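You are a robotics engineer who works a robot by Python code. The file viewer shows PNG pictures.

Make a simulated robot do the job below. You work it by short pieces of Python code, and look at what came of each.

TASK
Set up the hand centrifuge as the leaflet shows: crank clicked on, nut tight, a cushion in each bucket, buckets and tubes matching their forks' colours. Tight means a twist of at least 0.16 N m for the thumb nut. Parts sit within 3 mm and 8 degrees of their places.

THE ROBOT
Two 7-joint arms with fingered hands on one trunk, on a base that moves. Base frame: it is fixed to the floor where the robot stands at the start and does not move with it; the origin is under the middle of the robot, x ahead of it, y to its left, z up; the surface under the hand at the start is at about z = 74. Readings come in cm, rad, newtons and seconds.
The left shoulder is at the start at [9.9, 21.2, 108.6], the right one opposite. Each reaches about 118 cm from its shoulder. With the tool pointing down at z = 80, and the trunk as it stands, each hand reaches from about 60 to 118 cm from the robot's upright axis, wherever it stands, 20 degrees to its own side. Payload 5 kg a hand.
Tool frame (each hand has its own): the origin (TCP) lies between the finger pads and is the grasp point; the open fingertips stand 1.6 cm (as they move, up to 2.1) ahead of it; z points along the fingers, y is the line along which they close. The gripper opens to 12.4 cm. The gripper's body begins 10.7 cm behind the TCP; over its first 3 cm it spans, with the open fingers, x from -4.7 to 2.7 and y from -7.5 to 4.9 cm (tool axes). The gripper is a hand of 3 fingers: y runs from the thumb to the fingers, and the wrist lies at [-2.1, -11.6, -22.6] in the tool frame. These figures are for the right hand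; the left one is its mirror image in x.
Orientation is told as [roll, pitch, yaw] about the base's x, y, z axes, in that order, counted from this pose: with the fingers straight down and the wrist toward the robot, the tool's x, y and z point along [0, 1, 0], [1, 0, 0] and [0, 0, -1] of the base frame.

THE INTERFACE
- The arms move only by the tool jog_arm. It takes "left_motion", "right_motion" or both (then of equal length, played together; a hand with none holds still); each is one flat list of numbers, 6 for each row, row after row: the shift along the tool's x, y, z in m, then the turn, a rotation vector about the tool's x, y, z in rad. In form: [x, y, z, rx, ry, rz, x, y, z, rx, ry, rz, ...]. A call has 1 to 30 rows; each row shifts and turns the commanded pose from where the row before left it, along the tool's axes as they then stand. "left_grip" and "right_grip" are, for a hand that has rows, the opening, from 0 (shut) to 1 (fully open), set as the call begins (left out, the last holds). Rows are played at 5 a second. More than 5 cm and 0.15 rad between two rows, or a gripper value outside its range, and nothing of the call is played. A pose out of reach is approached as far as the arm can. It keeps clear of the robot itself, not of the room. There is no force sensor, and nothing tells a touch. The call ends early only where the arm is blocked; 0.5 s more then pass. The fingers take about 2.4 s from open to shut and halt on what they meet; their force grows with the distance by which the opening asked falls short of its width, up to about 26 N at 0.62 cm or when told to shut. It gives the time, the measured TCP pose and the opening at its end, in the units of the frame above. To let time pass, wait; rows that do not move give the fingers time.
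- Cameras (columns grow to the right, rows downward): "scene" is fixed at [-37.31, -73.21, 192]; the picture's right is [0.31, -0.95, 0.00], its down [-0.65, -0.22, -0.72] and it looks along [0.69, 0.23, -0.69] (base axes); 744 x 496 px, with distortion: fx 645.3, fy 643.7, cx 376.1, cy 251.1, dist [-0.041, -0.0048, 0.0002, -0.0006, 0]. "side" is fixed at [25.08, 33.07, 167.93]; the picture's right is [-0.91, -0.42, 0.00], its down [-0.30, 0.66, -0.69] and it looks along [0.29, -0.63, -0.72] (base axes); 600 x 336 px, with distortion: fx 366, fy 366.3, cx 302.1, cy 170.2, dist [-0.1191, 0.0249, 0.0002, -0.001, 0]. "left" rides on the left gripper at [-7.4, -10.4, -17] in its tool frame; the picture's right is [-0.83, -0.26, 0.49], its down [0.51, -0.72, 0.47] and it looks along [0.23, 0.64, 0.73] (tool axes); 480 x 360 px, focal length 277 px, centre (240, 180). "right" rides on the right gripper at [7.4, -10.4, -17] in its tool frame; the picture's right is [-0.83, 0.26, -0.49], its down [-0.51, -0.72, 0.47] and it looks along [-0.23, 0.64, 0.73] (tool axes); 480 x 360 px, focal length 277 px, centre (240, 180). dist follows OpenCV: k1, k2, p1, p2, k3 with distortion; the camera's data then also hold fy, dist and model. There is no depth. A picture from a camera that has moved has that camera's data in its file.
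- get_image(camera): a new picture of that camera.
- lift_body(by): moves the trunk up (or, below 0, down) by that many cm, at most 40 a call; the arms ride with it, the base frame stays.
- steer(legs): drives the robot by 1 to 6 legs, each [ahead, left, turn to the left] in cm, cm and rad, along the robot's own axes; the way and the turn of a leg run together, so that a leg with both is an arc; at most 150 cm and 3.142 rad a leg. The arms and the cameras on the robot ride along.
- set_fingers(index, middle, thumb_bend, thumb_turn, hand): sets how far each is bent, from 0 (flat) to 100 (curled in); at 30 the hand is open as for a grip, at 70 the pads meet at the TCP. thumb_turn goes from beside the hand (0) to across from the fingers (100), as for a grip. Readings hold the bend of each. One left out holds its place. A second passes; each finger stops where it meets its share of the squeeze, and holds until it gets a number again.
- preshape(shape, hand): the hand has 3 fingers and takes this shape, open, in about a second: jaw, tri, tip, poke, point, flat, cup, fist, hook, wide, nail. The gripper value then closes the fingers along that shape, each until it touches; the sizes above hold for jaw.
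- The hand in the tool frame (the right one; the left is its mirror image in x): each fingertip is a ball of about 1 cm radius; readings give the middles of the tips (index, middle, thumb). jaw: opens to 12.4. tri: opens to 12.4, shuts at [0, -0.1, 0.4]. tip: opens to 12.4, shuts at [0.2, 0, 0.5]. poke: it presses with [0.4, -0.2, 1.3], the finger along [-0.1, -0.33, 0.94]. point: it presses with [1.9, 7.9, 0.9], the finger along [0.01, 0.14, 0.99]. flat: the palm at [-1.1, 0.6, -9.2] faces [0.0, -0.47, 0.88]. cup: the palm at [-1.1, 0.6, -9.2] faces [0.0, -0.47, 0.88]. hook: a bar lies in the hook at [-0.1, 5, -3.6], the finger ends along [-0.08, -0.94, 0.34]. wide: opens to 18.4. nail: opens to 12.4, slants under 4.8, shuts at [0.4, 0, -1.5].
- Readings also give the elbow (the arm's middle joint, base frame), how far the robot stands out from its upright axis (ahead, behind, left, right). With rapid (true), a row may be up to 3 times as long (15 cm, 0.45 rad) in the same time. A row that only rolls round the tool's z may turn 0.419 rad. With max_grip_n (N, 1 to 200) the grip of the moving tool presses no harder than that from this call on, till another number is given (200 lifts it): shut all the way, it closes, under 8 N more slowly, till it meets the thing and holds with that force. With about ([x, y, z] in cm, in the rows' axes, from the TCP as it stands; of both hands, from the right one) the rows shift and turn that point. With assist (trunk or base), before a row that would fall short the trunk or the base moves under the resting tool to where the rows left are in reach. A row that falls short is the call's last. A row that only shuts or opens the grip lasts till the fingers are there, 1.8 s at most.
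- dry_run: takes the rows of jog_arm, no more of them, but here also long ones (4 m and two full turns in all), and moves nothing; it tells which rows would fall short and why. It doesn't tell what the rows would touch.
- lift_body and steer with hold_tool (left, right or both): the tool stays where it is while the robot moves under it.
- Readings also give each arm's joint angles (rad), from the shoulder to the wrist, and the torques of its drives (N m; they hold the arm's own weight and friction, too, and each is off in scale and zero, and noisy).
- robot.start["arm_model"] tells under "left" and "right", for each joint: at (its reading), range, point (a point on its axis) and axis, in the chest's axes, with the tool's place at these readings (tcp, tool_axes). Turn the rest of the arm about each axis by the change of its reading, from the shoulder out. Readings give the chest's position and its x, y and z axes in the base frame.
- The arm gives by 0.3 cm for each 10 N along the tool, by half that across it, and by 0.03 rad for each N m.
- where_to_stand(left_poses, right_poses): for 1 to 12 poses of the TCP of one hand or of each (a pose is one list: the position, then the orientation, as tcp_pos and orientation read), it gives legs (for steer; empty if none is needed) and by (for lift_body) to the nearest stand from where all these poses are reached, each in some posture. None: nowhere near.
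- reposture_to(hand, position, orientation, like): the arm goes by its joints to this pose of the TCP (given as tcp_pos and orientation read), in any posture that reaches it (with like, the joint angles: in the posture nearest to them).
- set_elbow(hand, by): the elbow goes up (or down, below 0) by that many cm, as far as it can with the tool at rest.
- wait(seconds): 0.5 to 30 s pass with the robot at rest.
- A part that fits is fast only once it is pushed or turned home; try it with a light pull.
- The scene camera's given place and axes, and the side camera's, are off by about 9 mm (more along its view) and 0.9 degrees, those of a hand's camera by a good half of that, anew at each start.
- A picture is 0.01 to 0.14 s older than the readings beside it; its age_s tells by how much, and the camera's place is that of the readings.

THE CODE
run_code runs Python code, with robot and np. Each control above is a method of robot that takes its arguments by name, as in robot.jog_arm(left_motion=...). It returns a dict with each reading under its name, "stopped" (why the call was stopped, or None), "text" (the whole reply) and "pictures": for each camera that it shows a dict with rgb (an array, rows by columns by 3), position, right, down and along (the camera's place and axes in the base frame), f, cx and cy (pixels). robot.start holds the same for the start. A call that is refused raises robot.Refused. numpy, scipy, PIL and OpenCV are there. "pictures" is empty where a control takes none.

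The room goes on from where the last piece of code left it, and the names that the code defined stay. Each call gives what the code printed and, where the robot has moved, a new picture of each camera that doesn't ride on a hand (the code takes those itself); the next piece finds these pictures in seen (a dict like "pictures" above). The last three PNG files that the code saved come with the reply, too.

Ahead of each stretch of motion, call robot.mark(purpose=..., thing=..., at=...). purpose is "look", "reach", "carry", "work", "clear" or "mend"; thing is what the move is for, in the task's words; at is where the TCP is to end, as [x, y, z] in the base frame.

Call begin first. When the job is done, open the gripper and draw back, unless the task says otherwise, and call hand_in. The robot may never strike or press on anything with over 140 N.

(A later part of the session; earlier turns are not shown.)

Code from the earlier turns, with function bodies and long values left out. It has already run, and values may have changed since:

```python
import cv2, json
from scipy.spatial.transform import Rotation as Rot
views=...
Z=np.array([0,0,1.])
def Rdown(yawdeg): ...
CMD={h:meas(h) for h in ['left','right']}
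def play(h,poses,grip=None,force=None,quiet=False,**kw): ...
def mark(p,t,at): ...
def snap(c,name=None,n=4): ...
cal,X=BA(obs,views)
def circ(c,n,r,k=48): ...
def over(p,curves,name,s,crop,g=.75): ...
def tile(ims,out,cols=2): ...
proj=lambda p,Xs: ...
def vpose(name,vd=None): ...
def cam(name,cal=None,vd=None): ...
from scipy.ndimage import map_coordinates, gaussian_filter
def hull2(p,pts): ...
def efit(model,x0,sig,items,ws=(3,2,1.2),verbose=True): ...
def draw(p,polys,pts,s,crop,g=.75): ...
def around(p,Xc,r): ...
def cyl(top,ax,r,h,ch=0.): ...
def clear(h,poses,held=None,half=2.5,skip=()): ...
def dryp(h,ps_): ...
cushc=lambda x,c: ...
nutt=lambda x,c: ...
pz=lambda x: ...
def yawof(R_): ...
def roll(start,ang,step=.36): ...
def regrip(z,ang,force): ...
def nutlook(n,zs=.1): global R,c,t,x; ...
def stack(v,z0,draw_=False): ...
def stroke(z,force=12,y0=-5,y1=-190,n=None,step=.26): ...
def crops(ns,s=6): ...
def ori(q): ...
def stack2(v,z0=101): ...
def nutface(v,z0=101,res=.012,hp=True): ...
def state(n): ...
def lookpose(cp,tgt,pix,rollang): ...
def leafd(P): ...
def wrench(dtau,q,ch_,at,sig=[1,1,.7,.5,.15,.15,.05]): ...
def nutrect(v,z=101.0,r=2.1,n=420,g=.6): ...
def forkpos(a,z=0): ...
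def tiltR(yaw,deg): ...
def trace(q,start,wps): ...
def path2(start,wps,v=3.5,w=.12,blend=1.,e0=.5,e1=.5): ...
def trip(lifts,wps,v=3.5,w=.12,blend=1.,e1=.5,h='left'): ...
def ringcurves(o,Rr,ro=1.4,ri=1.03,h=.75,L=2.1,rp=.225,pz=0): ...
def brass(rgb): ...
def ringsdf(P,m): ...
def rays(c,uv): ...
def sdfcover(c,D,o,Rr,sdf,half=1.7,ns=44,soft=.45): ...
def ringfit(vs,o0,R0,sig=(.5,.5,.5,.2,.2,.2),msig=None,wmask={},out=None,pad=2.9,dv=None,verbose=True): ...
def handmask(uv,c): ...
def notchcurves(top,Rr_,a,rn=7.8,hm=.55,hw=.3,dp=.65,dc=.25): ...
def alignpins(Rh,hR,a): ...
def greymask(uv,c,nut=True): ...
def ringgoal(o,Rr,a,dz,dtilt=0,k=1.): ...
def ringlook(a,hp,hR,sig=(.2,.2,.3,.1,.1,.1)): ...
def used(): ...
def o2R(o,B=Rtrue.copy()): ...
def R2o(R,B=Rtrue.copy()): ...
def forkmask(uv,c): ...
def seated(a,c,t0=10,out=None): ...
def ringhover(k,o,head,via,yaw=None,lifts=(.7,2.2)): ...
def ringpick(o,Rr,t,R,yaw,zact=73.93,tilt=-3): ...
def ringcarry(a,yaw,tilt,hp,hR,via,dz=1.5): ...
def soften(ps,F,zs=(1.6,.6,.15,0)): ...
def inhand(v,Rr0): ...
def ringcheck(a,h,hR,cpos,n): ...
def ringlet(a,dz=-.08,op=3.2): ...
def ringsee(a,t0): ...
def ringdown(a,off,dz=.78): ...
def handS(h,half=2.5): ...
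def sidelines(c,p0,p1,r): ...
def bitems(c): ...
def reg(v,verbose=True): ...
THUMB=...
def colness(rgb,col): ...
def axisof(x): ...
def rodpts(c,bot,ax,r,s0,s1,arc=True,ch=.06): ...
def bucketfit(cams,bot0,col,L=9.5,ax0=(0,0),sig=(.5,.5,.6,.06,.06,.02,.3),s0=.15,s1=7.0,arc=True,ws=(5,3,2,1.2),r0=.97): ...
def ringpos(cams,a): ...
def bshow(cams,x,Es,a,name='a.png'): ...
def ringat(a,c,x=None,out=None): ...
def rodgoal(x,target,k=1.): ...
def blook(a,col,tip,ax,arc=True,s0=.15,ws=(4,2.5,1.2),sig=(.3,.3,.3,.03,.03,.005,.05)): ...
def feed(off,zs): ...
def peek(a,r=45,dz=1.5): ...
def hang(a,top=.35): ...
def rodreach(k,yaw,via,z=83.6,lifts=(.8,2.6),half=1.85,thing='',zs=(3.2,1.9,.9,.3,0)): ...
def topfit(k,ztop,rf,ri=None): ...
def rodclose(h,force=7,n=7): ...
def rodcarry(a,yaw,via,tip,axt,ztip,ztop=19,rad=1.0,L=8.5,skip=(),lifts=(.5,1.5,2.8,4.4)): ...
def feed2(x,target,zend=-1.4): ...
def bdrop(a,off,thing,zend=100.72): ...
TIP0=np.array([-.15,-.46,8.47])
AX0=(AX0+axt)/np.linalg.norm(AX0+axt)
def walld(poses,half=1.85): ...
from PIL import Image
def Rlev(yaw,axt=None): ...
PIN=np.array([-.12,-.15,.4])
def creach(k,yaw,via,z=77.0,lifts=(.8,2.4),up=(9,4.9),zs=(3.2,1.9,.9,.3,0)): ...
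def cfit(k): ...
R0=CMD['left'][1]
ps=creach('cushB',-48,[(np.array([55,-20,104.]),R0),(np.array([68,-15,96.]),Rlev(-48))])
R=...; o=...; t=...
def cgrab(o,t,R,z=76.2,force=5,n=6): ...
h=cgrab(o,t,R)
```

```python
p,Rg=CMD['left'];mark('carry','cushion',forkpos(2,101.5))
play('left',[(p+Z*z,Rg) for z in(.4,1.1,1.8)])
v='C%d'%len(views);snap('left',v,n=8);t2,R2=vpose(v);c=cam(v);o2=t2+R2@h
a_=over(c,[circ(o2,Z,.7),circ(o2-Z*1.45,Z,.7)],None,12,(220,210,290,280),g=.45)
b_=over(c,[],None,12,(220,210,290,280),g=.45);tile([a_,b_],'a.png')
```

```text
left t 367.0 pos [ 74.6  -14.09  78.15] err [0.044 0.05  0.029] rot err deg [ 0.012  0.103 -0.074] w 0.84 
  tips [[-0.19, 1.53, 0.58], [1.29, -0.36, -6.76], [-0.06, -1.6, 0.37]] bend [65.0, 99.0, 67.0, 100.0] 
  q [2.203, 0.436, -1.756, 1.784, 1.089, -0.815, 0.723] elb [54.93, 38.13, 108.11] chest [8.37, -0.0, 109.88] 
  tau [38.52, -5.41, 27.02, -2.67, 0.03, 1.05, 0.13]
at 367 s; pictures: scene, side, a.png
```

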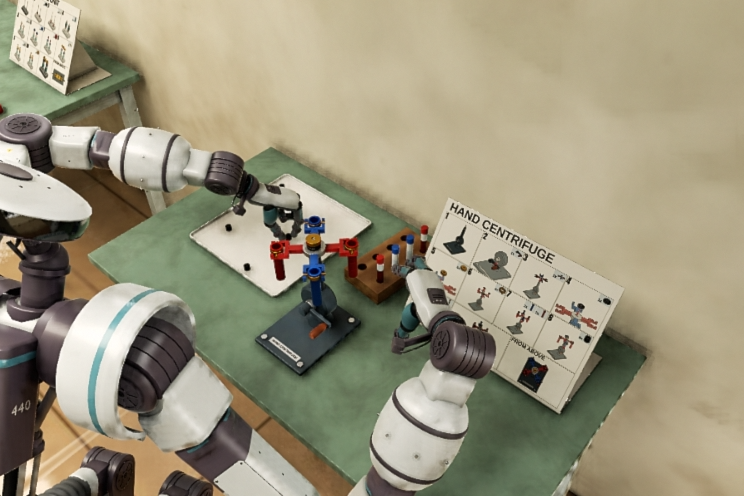

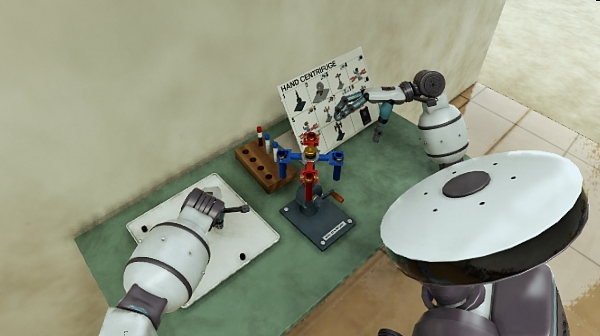

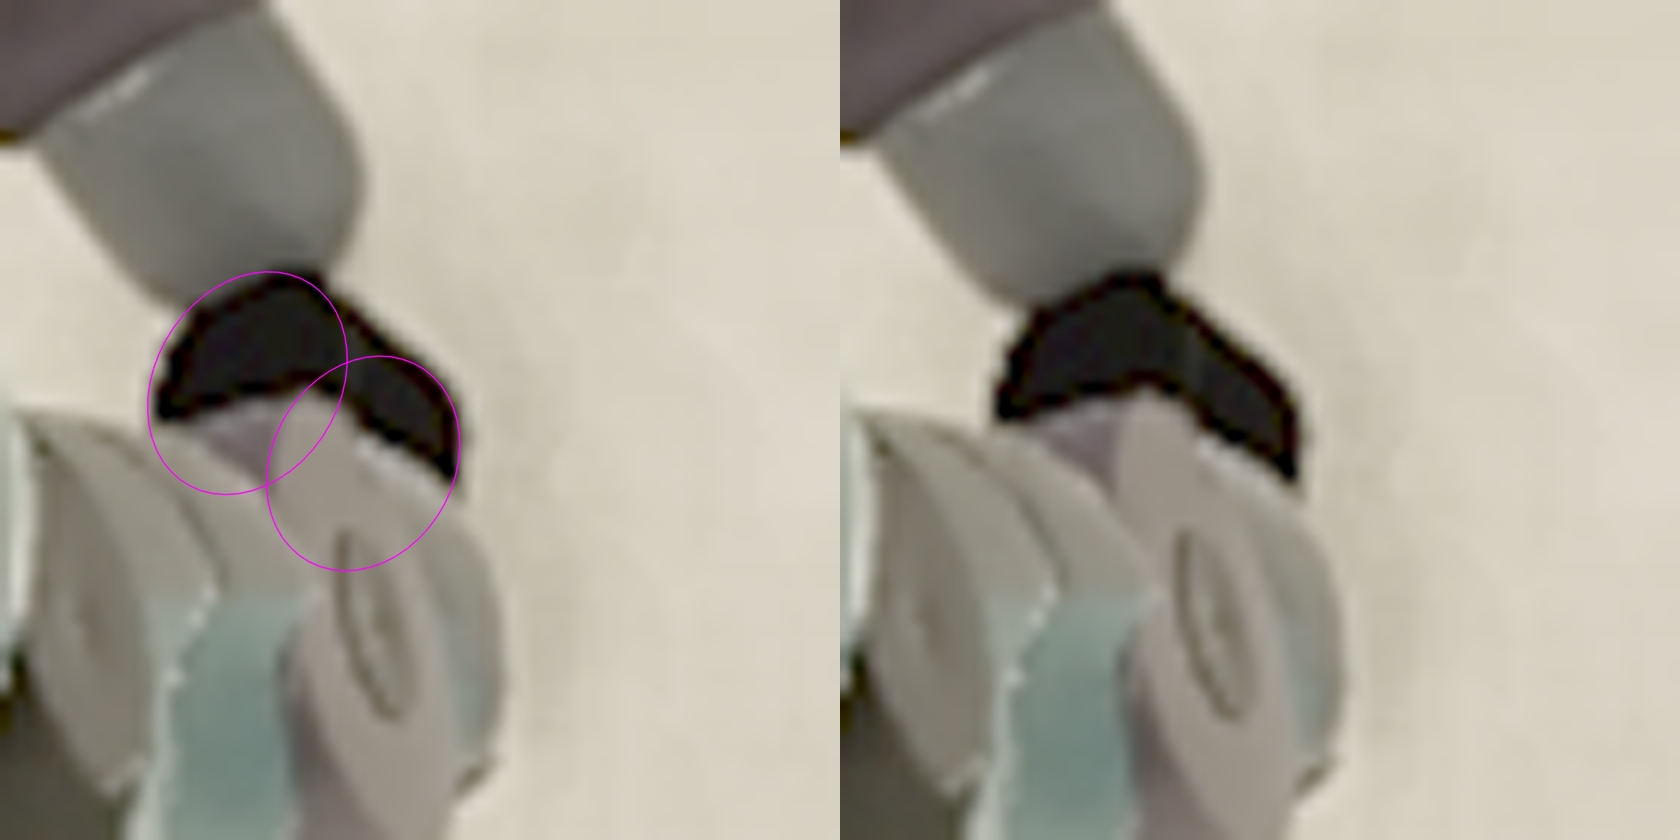

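```python
CH=1.45;CR=.775;MZ=99.1
def cinhand(v,h):
    c=cam(v);t,R=vpose(v);o=t+R@h
    full=lambda x:np.r_[x,CR,CH]
    kp=lambda c_,n:(c_[:,1]<243.5)
    its=[dict(cam=c,curve=lambda x,c:ori(cushc(full(x),c)),pol=1,keep=kp,thr=15)]
    x,Es=efit(None,o,[.15,.15,.03],its,ws=(3,1.5),verbose=False);h2=R.T@(x-t);print('top in tool',h2,len(Es[0]))
    return h2,R.T@Z
def ccarry(a,yaw,via,h,axt,gap=.8,lifts=(1.2,3.2)):
    p,Rg=CMD['left'];Rp=Rlev(yaw,axt);tp=forkpos(a,MZ+gap+CH)-Rp@h
    ps=trip(lifts,[(np.array(q,float),Rp if y is None else Rlev(y,axt)) for q,y in via]+[(tp+Z*2.4,Rp),(tp,Rp)],v=3.3,w=.11,e1=.3)
    ps=soften(ps,None,(1.0,.35,0))
    cl=clear('left',ps[len(lifts)+1:-3],held=[[*h[:2],h[2]+.7,.9]],half=.8);print(len(ps),[(c_[0],c_[1]) for c_ in cl[:4]])
    return ps if dryp('left',ps) and cl[0][0][0]>.8 else None
def cpeek(a,h,axt):
    n=len(views);snap('left','B%d'%n,n=8);snap('right','RB%d'%n,n=10)
    cL,(t,R)=reg('B%d'%n);cR,_=reg('RB%d'%n);o=t+R@h;ax=R@axt;m=forkpos(a,MZ)
    print('cushion bottom off nominal mouth',o-ax*CH-m,'hand err',vpose('B%d'%n)[0]-CMD['left'][0])
    cv=[circ(o,ax,.72),circ(o-ax*CH,ax,.72),(circ(m,Z,.96),(0,255,0)),(circ(m,Z,1.36),(0,255,0))]
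    tile([over(c,q,None,11,around(c,m+Z*.9,40),g=.5) for q in(cv,[]) for c in(cL,cR)],'a.png');return cL,cR,t,R
h,axt=cinhand(v,h)
ps=ccarry(2,-48,[([72,-14.5,92],None),([62,-17.5,104],None),([53,-22.5,105],None)],h,axt)
if ps:
    play('left',ps);cL,cR,t,R=cpeek(2,h,axt)
```

```text
top in tool [-0.057 -0.022  0.366] 36
18 [((3.0, 11), ('held', 'bk2')), ((3.3, 11), ('hand', 'bk2')), ((3.4, 11), ('held', 'pr2-1')), ((3.7, 11), ('hand', 'pr2-1'))]
left t 370.9 pos [ 49.69 -24.41 101.74] err [0.051 0.008 0.024] rot err deg [-0.035  0.064 -0.074] w 0.84 
  tips [[-0.19, 1.53, 0.58], [1.29, -0.36, -6.76], [-0.06, -1.6, 0.37]] bend [65.0, 99.0, 67.0, 100.0] 
  q [2.595, 0.244, -1.541, 2.152, 1.311, -1.164, 1.225] elb [53.22, 29.57, 127.05] chest [8.39, -0.0, 109.83] 
  tau [29.4, -0.4, 22.46, -7.64, -0.92, 0.77, 0.04]
B187 rotor [ 52.487 -31.692  98.649] tilt deg [-0.079  0.081] yaw -68.82872906013668 sd [0.022 0.021 0.034] [0.127 0.109 0.084] n [np.int64(133)] rest [-0.111] res 0.1928137810772985
RB187 rotor [ 52.224 -31.869  98.772] tilt deg [0.206 0.002] yaw -68.65297353423499 sd [0.079 0.068 0.026] [0.038 0.04  0.029] n [np.int64(70)] rest [-0.035] res 0.16128732361887035
cushion bottom off nominal mouth [-0.126  0.025  0.93 ] hand err [-0.048  0.062 -0.016]
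at 371 s; pictures: scene, side, a.png
```

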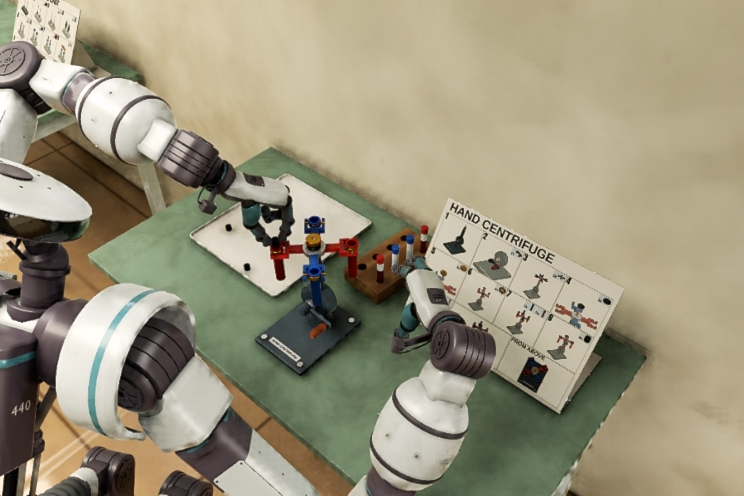

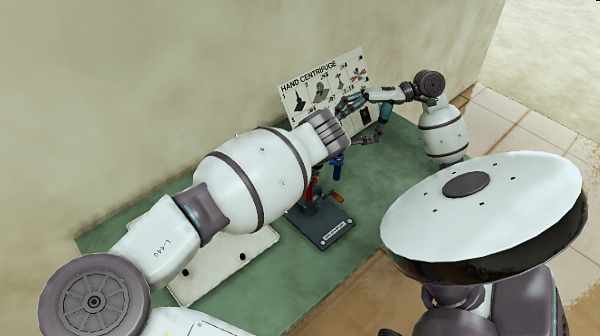

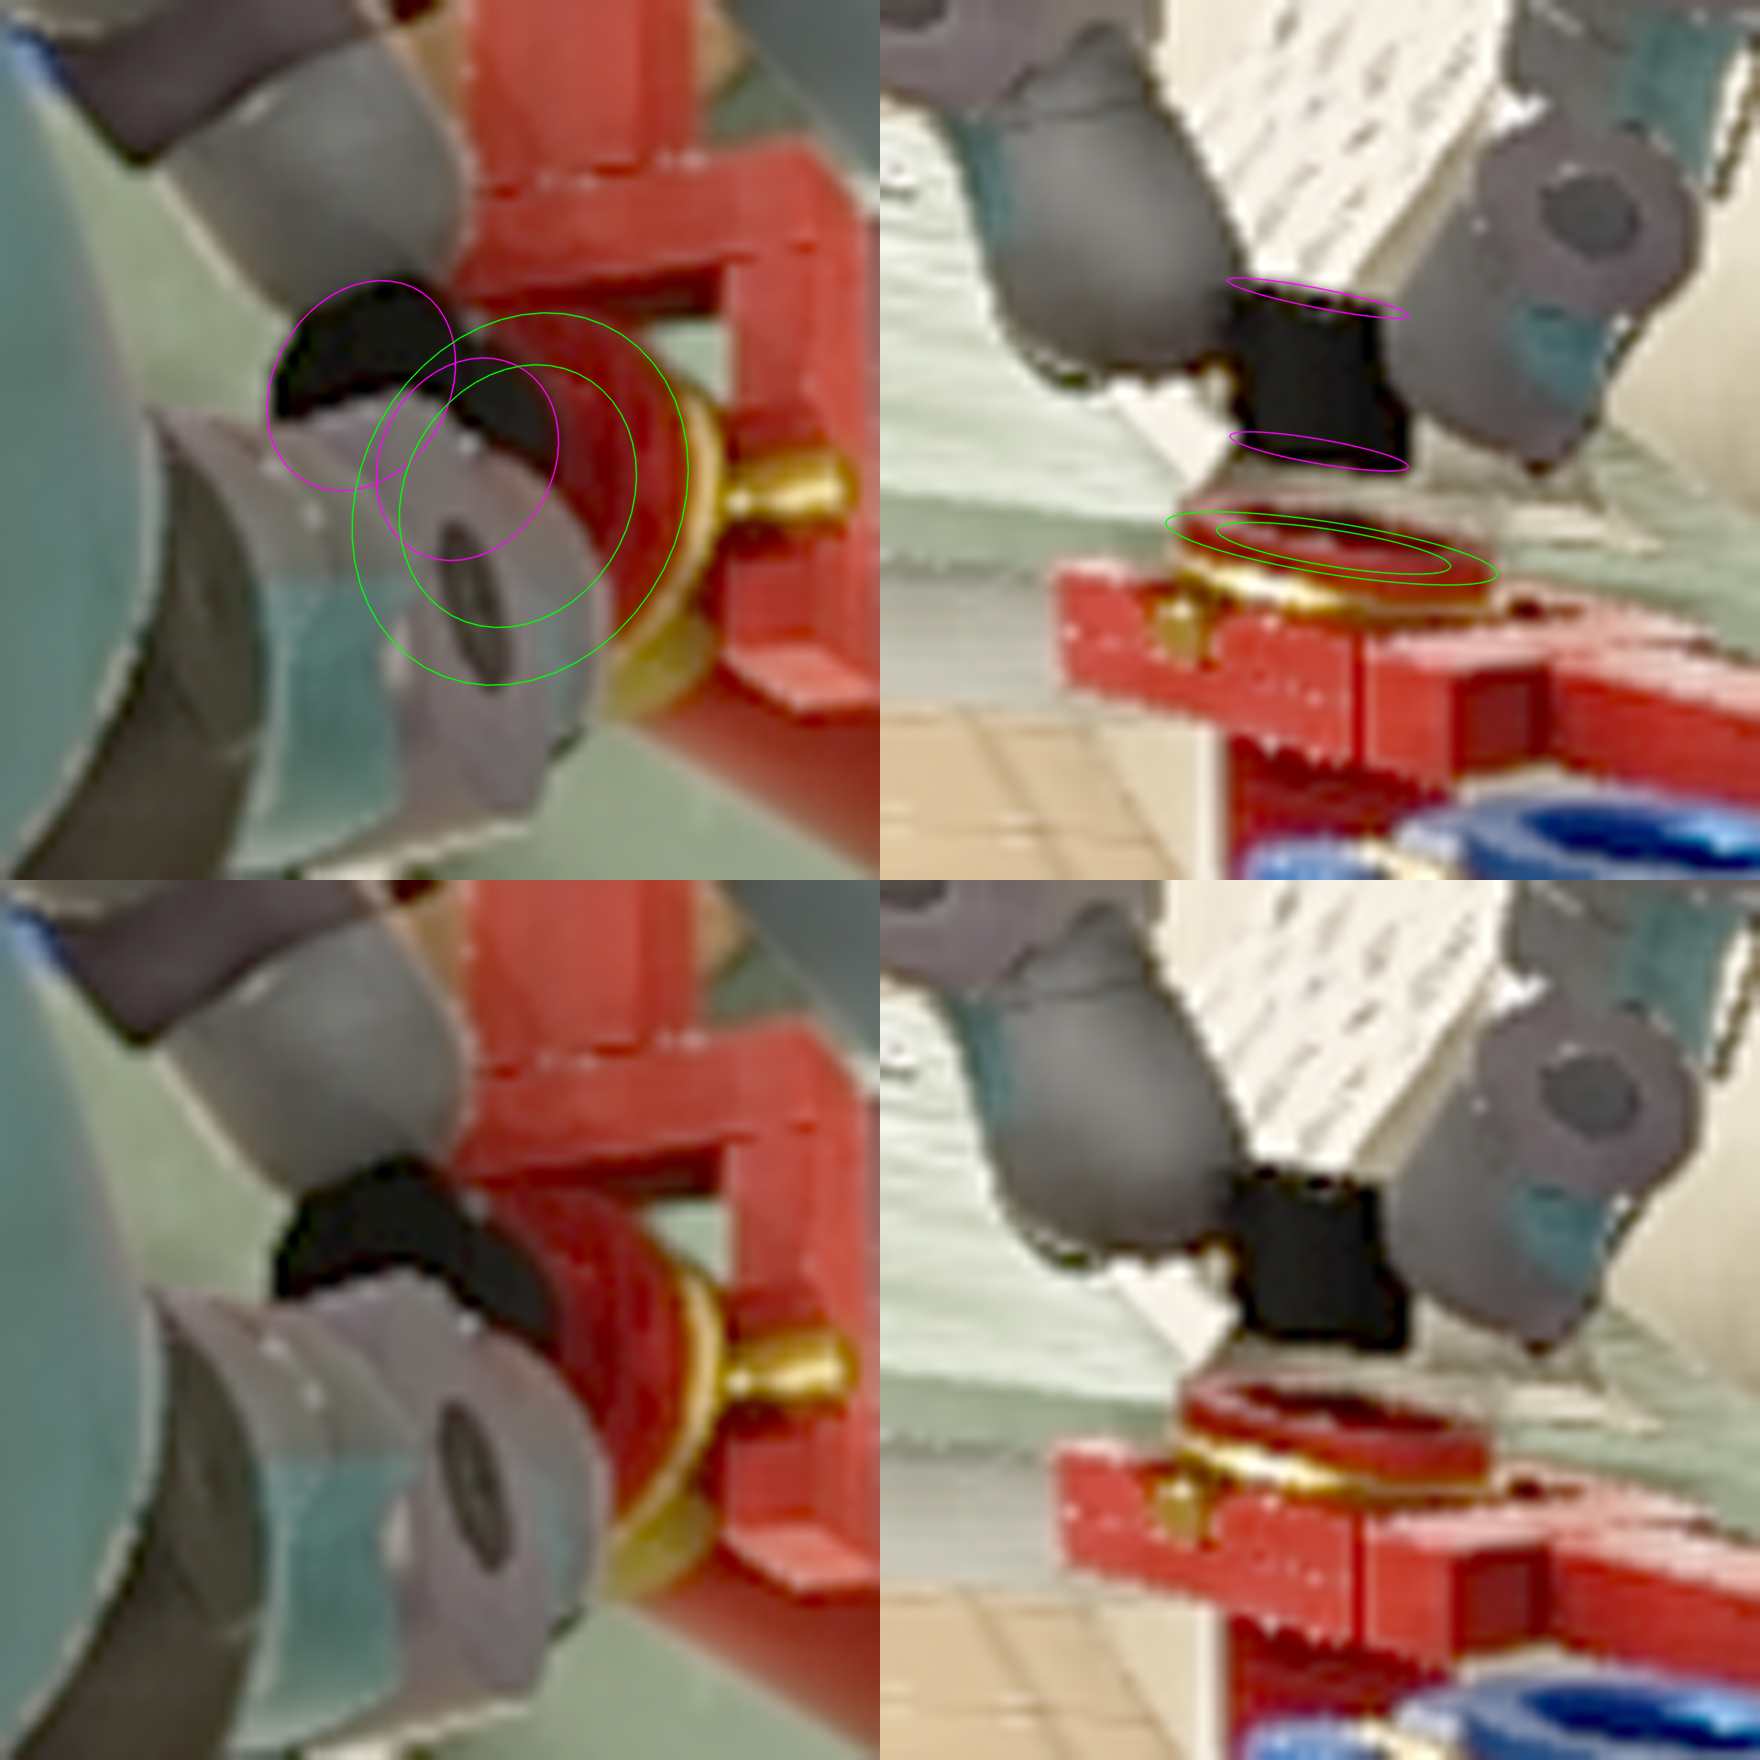

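```python
cL0,_=reg('B179');cR0,_=reg('RB179')
def mouthfit(a,cLs,cRs,fix=None,name='b.png'):
    m0=forkpos(a,99.2);its=[]
    nt=lambda c_,n:np.array([cv2.pointPolygonTest(THUMB,(float(u),float(w)),True)<-1 for u,w in c_])
    for c in cLs:
        its+=[dict(cam=c,curve=lambda x,c:ori(proj(c,circ(x[:3],Z,x[3]))),pol=0,keep=nt,thr=8),
              dict(cam=c,curve=lambda x,c:ori(hull2(c,cyl(x[:3],Z,x[4],x[5]))),pol=0,keep=nt,thr=15)]
    for c in cRs:
        its+=[dict(cam=c,curve=lambda x,c:ori(hull2(c,cyl(x[:3],Z,x[4],x[5]))),pol=0,keep=lambda c_,n:n[:,1]<.5,thr=15)]
    x,Es=efit(None,np.r_[m0,.96,1.33,.38],[.15,.15,.1,.05,.05,.05],its,ws=(2,1.5,1.))
    print('mouth off nominal',x[:3]-m0)
    ims=[]
    for c in cLs+cRs:
        ii=[i for i,it in enumerate(its) if it['cam'] is c]
        ims.append(draw(c,[its[i]['curve'](x,c) for i in ii],[Es[i] for i in ii],16,around(c,m0,26),g=.5))
    tile(ims,name);return x
xm=mouthfit(2,[cL0],[cR0])
def cpose(cL,cR,o,ax,name='a.png'):
    def hullc(x,c):
        A=np.array([x[3],x[4],1.]);A/=np.linalg.norm(A);return ori(hull2(c,cyl(x[:3]+A*CH,A,CR,CH,.08)))
    def dark(c):
        g=c['rgb'].astype(float).max(2)
        def k(c_,n):
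            gi=lambda q:map_coordinates(g,[q[:,1],q[:,0]],order=1,mode='nearest')
            return (gi(c_-2*n)<30)&(gi(c_+2*n)>45)
        return k
    its=[dict(cam=cL,curve=hullc,pol=1,keep=lambda c_,n:(c_[:,1]<243.5)&dark(cL)(c_,n),thr=8,img=np.sqrt(cL['rgb'].astype(float))*16),
         dict(cam=cR,curve=hullc,pol=1,keep=dark(cR),thr=15)]
    x,Es=efit(None,np.r_[o-ax*CH,ax[:2]/ax[2]],[.15,.15,.15,.1,.1],its,ws=(2,1.5,1.))
    tile([draw(it['cam'],[hullc(x,it['cam'])],[E],18,around(it['cam'],x[:3]+Z*.6,22),g=.5) for it,E in zip(its,Es)],name)
    print('bottom',x[:3],'lean deg',np.degrees(x[3:5]));return x
x=cpose(cL,cR,t+R@h,R@axt)
print('bottom-mouth',x[:3]-xm[:3],'axis in tool',R.T@axisof(x))
```

```text
B179 rotor [ 52.393 -31.64   98.737] tilt deg [-0.086  0.066] yaw -68.80946246269228 sd [0.02  0.021 0.029] [0.11  0.116 0.08 ] n [np.int64(137)] rest [-0.117] res 0.1877234922808331
RB179 rotor [ 52.225 -31.869  98.796] tilt deg [ 0.221 -0.014] yaw -68.65846618307869 sd [0.083 0.071 0.027] [0.04  0.046 0.03 ] n [np.int64(77)] rest [-0.032] res 0.22484470624948216
fit [ 49.626 -24.496  99.236   0.971   1.355   0.382] 
 sd [0.012 0.011 0.016 0.01  0.011 0.026] n [36, 56, 29] med res 0.12571862656434699
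mouth off nominal [ 0.034 -0.043  0.036]
fit [ 49.528 -24.37   99.989  -0.057  -0.096] 
 sd [0.026 0.025 0.013 0.034 0.036] n [13, 40] med res 0.21704594803755672
bottom [ 49.528 -24.37   99.989] lean deg [-3.278 -5.52 ]
bottom-mouth [-0.098  0.126  0.753] axis in tool [-0.108  0.076 -0.991]
at 371 s; pictures: b.png, a.png
```

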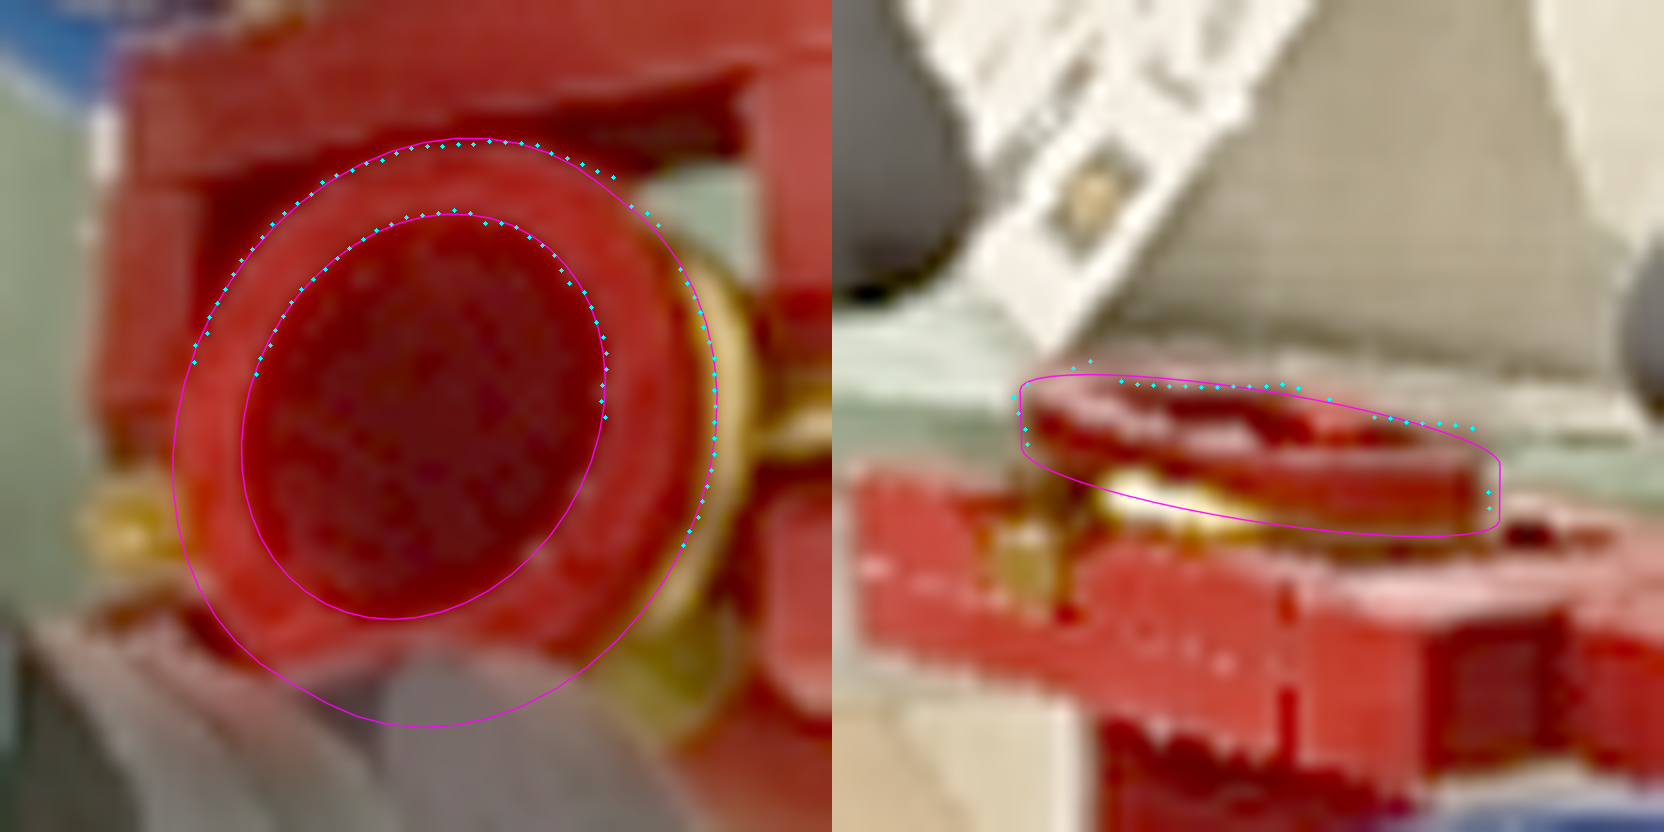

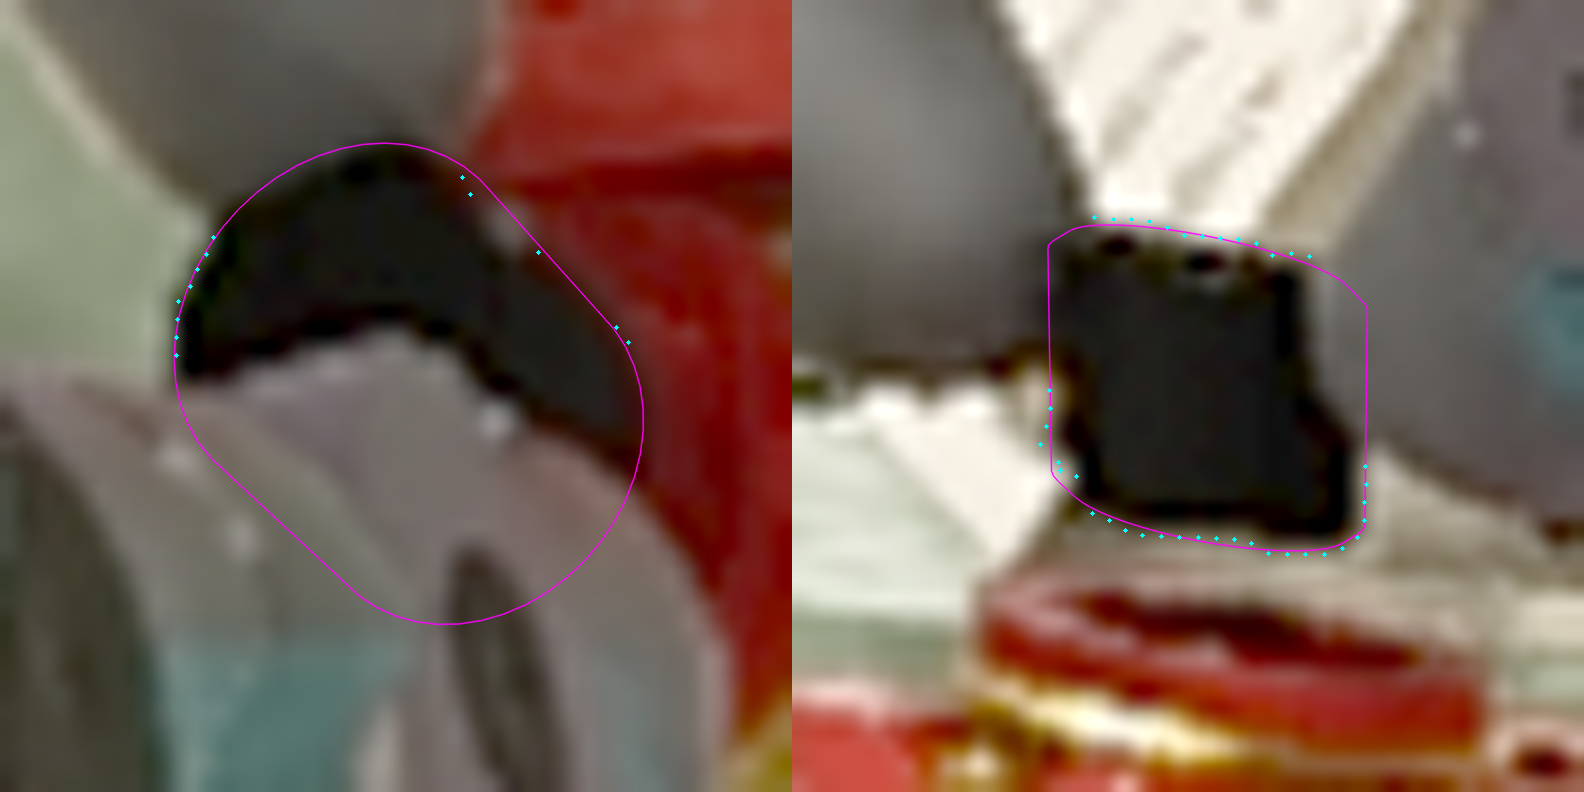

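```python
MZ=99.23;MOUTH={2:xm[:3].copy()}
def cenh(a,h,axt,r=36):
    n=len(views);snap('left','B%d'%n,n=6);snap('right','RB%d'%n,n=10)
    cL,(t,R)=reg('B%d'%n,False);cR,_=reg('RB%d'%n,False);o=t+R@h;ax=R@axt;m=MOUTH.get(a,forkpos(a,MZ))
    print('cushion bottom off mouth',o-ax*CH-m,'hand err',vpose('B%d'%n)[0]-CMD['left'][0])
    cv=[circ(o,ax,.72),circ(o-ax*CH,ax,.72),(circ(m,Z,.96),(0,255,0)),(circ(m,Z,1.33),(0,255,0))]
    tile([over(c,q,None,11,around(c,m+Z*.7,r),g=.5) for q in(cv,[]) for c in(cL,cR)],'a.png');return cL,cR,t,R,o-ax*CH-m
feed((-.13,.10),[.15,.45,.75,.95])
cL,cR,t,R,d=cenh(2,h,axt)
```

```text
left t 372.0 pos [ 49.79 -24.37 100.82] err [0.021 0.148 0.054] rot err deg [-0.073  0.107 -0.077] w 0.85 
  tips [[-0.19, 1.53, 0.58], [1.29, -0.36, -6.76], [-0.06, -1.6, 0.37]] bend [65.0, 99.0, 67.0, 100.0] 
  q [2.59, 0.243, -1.562, 2.154, 1.292, -1.15, 1.234] elb [53.82, 29.05, 126.74] chest [8.39, -0.0, 109.86] 
  tau [31.08, -2.08, 23.8, -8.81, -0.82, 0.29, 0.29]
cushion bottom off mouth [ 0.139 -0.054 -0.271] hand err [-0.005  0.091  0.109]
at 372 s; pictures: scene, side, a.png
```

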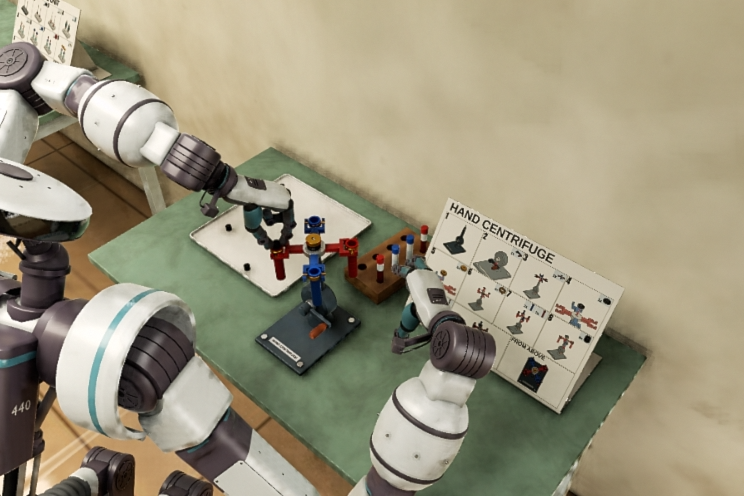

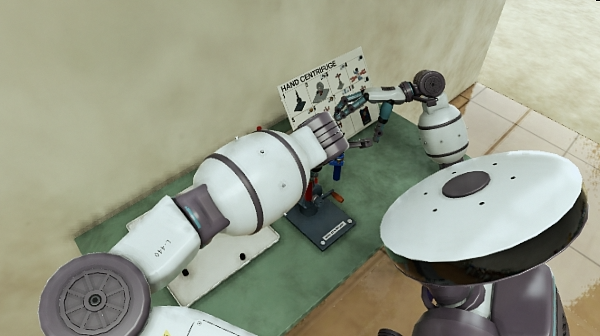

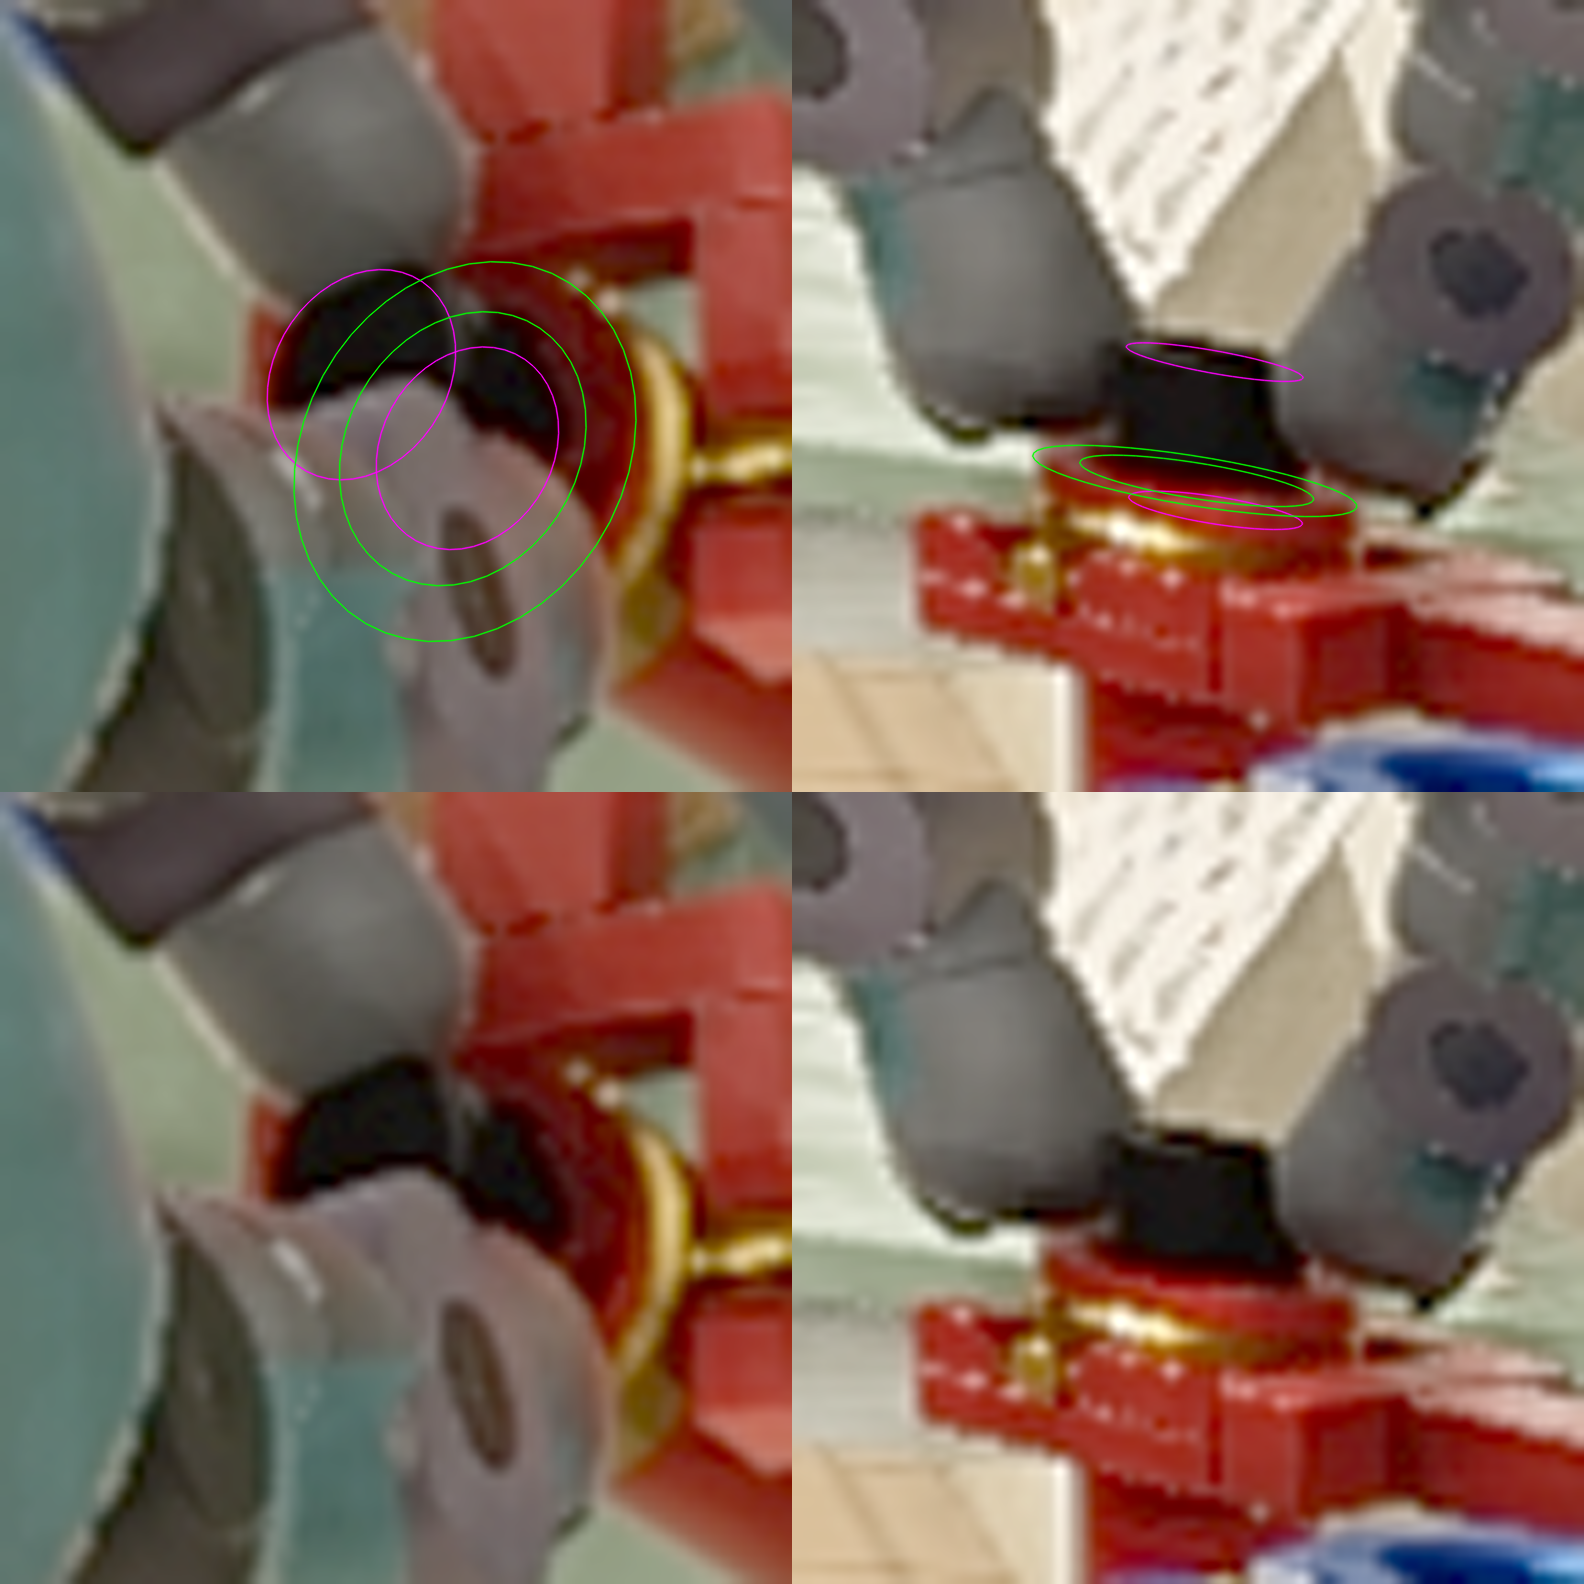

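```python
def crel(a,thing='cushion'):
    mark('clear',thing,CMD['left'][0]+Z*2.4)
    play('left',[CMD['left']]*3,grip=3.5/12.4,force=200)
    return peek(a,45,0)
cL,cR,t,R=crel(2)
```

```text
left t 373.9 pos [ 49.78 -24.36 100.83] err [0.011 0.158 0.064] rot err deg [-0.073  0.107 -0.077] w 3.56 
  tips [[-0.26, 2.73, 0.51], [1.24, -0.44, -5.71], [0.02, -2.92, 0.42]] bend [58.0, 93.0, 59.0, 100.0] 
  q [2.59, 0.243, -1.562, 2.154, 1.293, -1.15, 1.234] elb [53.82, 29.05, 126.74] chest [8.38, -0.0, 109.87] 
  tau [30.46, -2.0, 23.39, -8.16, -0.72, 0.57, 0.02]
B191 rotor [ 52.371 -31.665  98.831] tilt deg [0.012 0.011] yaw -68.79275269539986 sd [0.02 0.02 0.03] [0.096 0.091 0.077] n [np.int64(135)] rest [-0.131] res 0.16873633582939543
RB191 rotor [ 52.24  -31.853  98.786] tilt deg [ 0.217 -0.01 ] yaw -68.6572371064667 sd [0.083 0.071 0.027] [0.039 0.044 0.03 ] n [np.int64(76)] rest [-0.038] res 0.21355949639958577
at 374 s; pictures: scene, side, a.png
```

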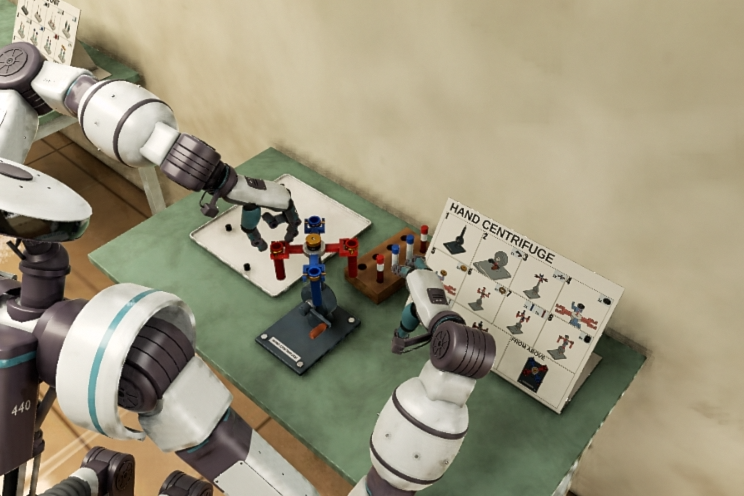

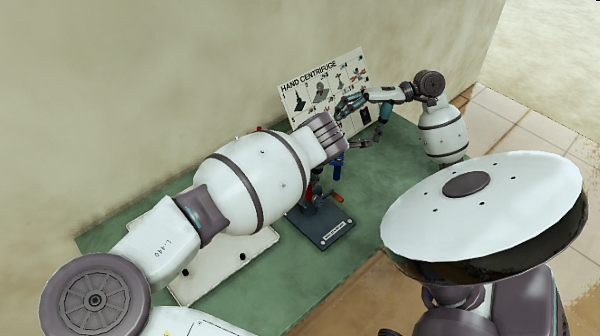

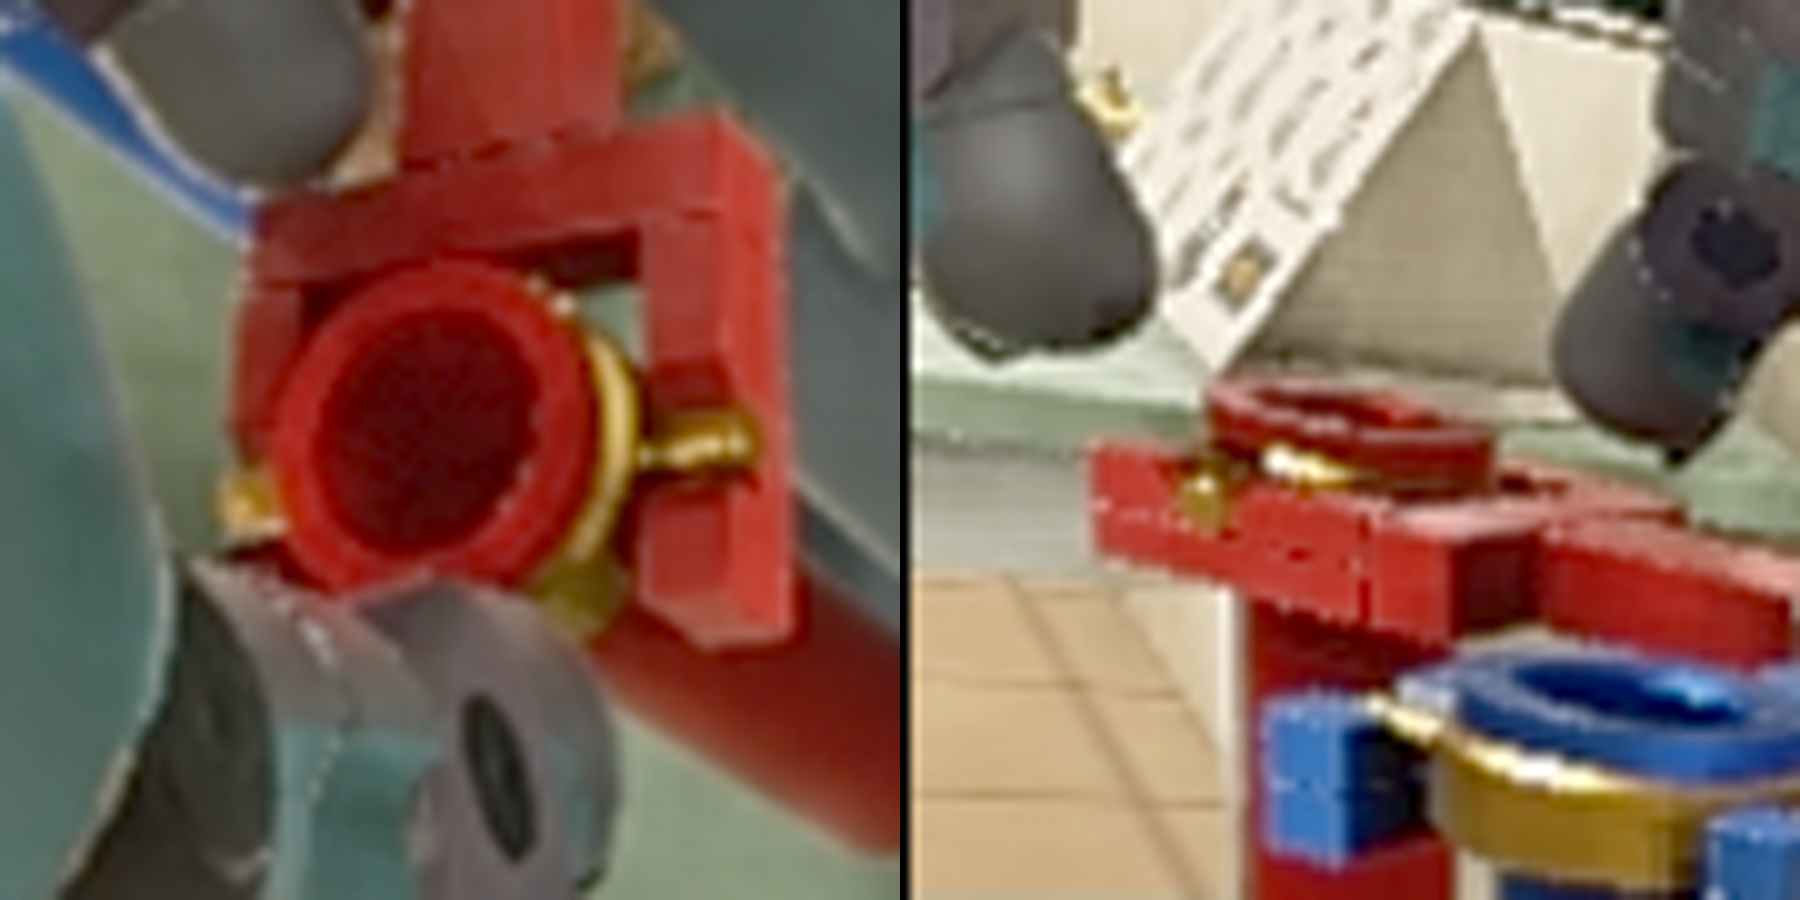

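```python
def cgrab(o,t,R,z=76.18,force=5,n=5):
    p,Rg=CMD['left'];e=t-p;pin=np.array([-.11,-.08,.4])
    pg=(o-Rg@pin-.35*e)*[1,1,0]+Z*z;d=pg-p
    play('left',[(p+d*[.8,.8,.6],Rg),(p+d,Rg)],grip=2.6/12.4,quiet=True)
    v='C%d'%len(views);snap('left',v,n=2);t2,R2=vpose(v);off=R2.T@((o-(t2+R2@pin))*[1,1,0]);print('before closing: z',t2[2].round(2),'off',off.round(2))
    if t2[2]>76.45 or abs(off[0])>.25: return None
    play('left',[CMD['left']]*n,grip=0,force=force)
    v='C%d'%len(views);snap('left',v,n=8);t2,R2=vpose(v);c=cam(v);h=R2.T@(o-t2);print('top in tool',h,'z',t2[2])
    h,axt=cinhand(v,h);o=t2+R2@h
    tile([over(c,q,None,12,(220,210,290,280),g=.45) for q in([circ(o,Z,.7),circ(o-Z*CH,Z,.7)],[])],'b.png')
    return h,axt
R0=CMD['left'][1]
ps=creach('cushC',-42,[(np.array([56,-20.5,104.]),R0),(np.array([84,-8,96.]),Rlev(-42))])
if ps:
    mark('reach','cushion',ps[-1][0]);play('left',ps,grip=3.5/12.4,force=200);o,t,R=cfit('cushC')
```

```text
24 [((1.0, 21), 'table'), ((3.3, 0), 'bk2'), ((3.3, 0), 'pr2-1'), ((3.6, 0), 'bar2')] wall 6.0
left t 379.0 pos [95.69 -2.95 76.98] err [ 0.107  0.054 -0.02 ] rot err deg [-0.386 -0.241  0.168] w 3.56 
  tips [[-0.26, 2.73, 0.51], [1.2, -0.46, -5.69], [0.02, -2.92, 0.42]] bend [58.0, 93.0, 59.0, 100.0] 
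  q [2.128, 0.403, -1.669, 1.22, 1.468, -0.733, 0.134] elb [54.99, 36.41, 105.26] chest [8.26, -0.05, 110.07] 
  tau [46.05, -6.09, 24.7, -2.13, 0.25, 1.51, 0.04]
cushC top [95.338 -3.016 76.02 ] r 0.783 in tool [-0.269 -0.253  1.035] hand err [0.082 0.059 0.067] [45]
at 379 s; pictures: scene, side, a.png
```

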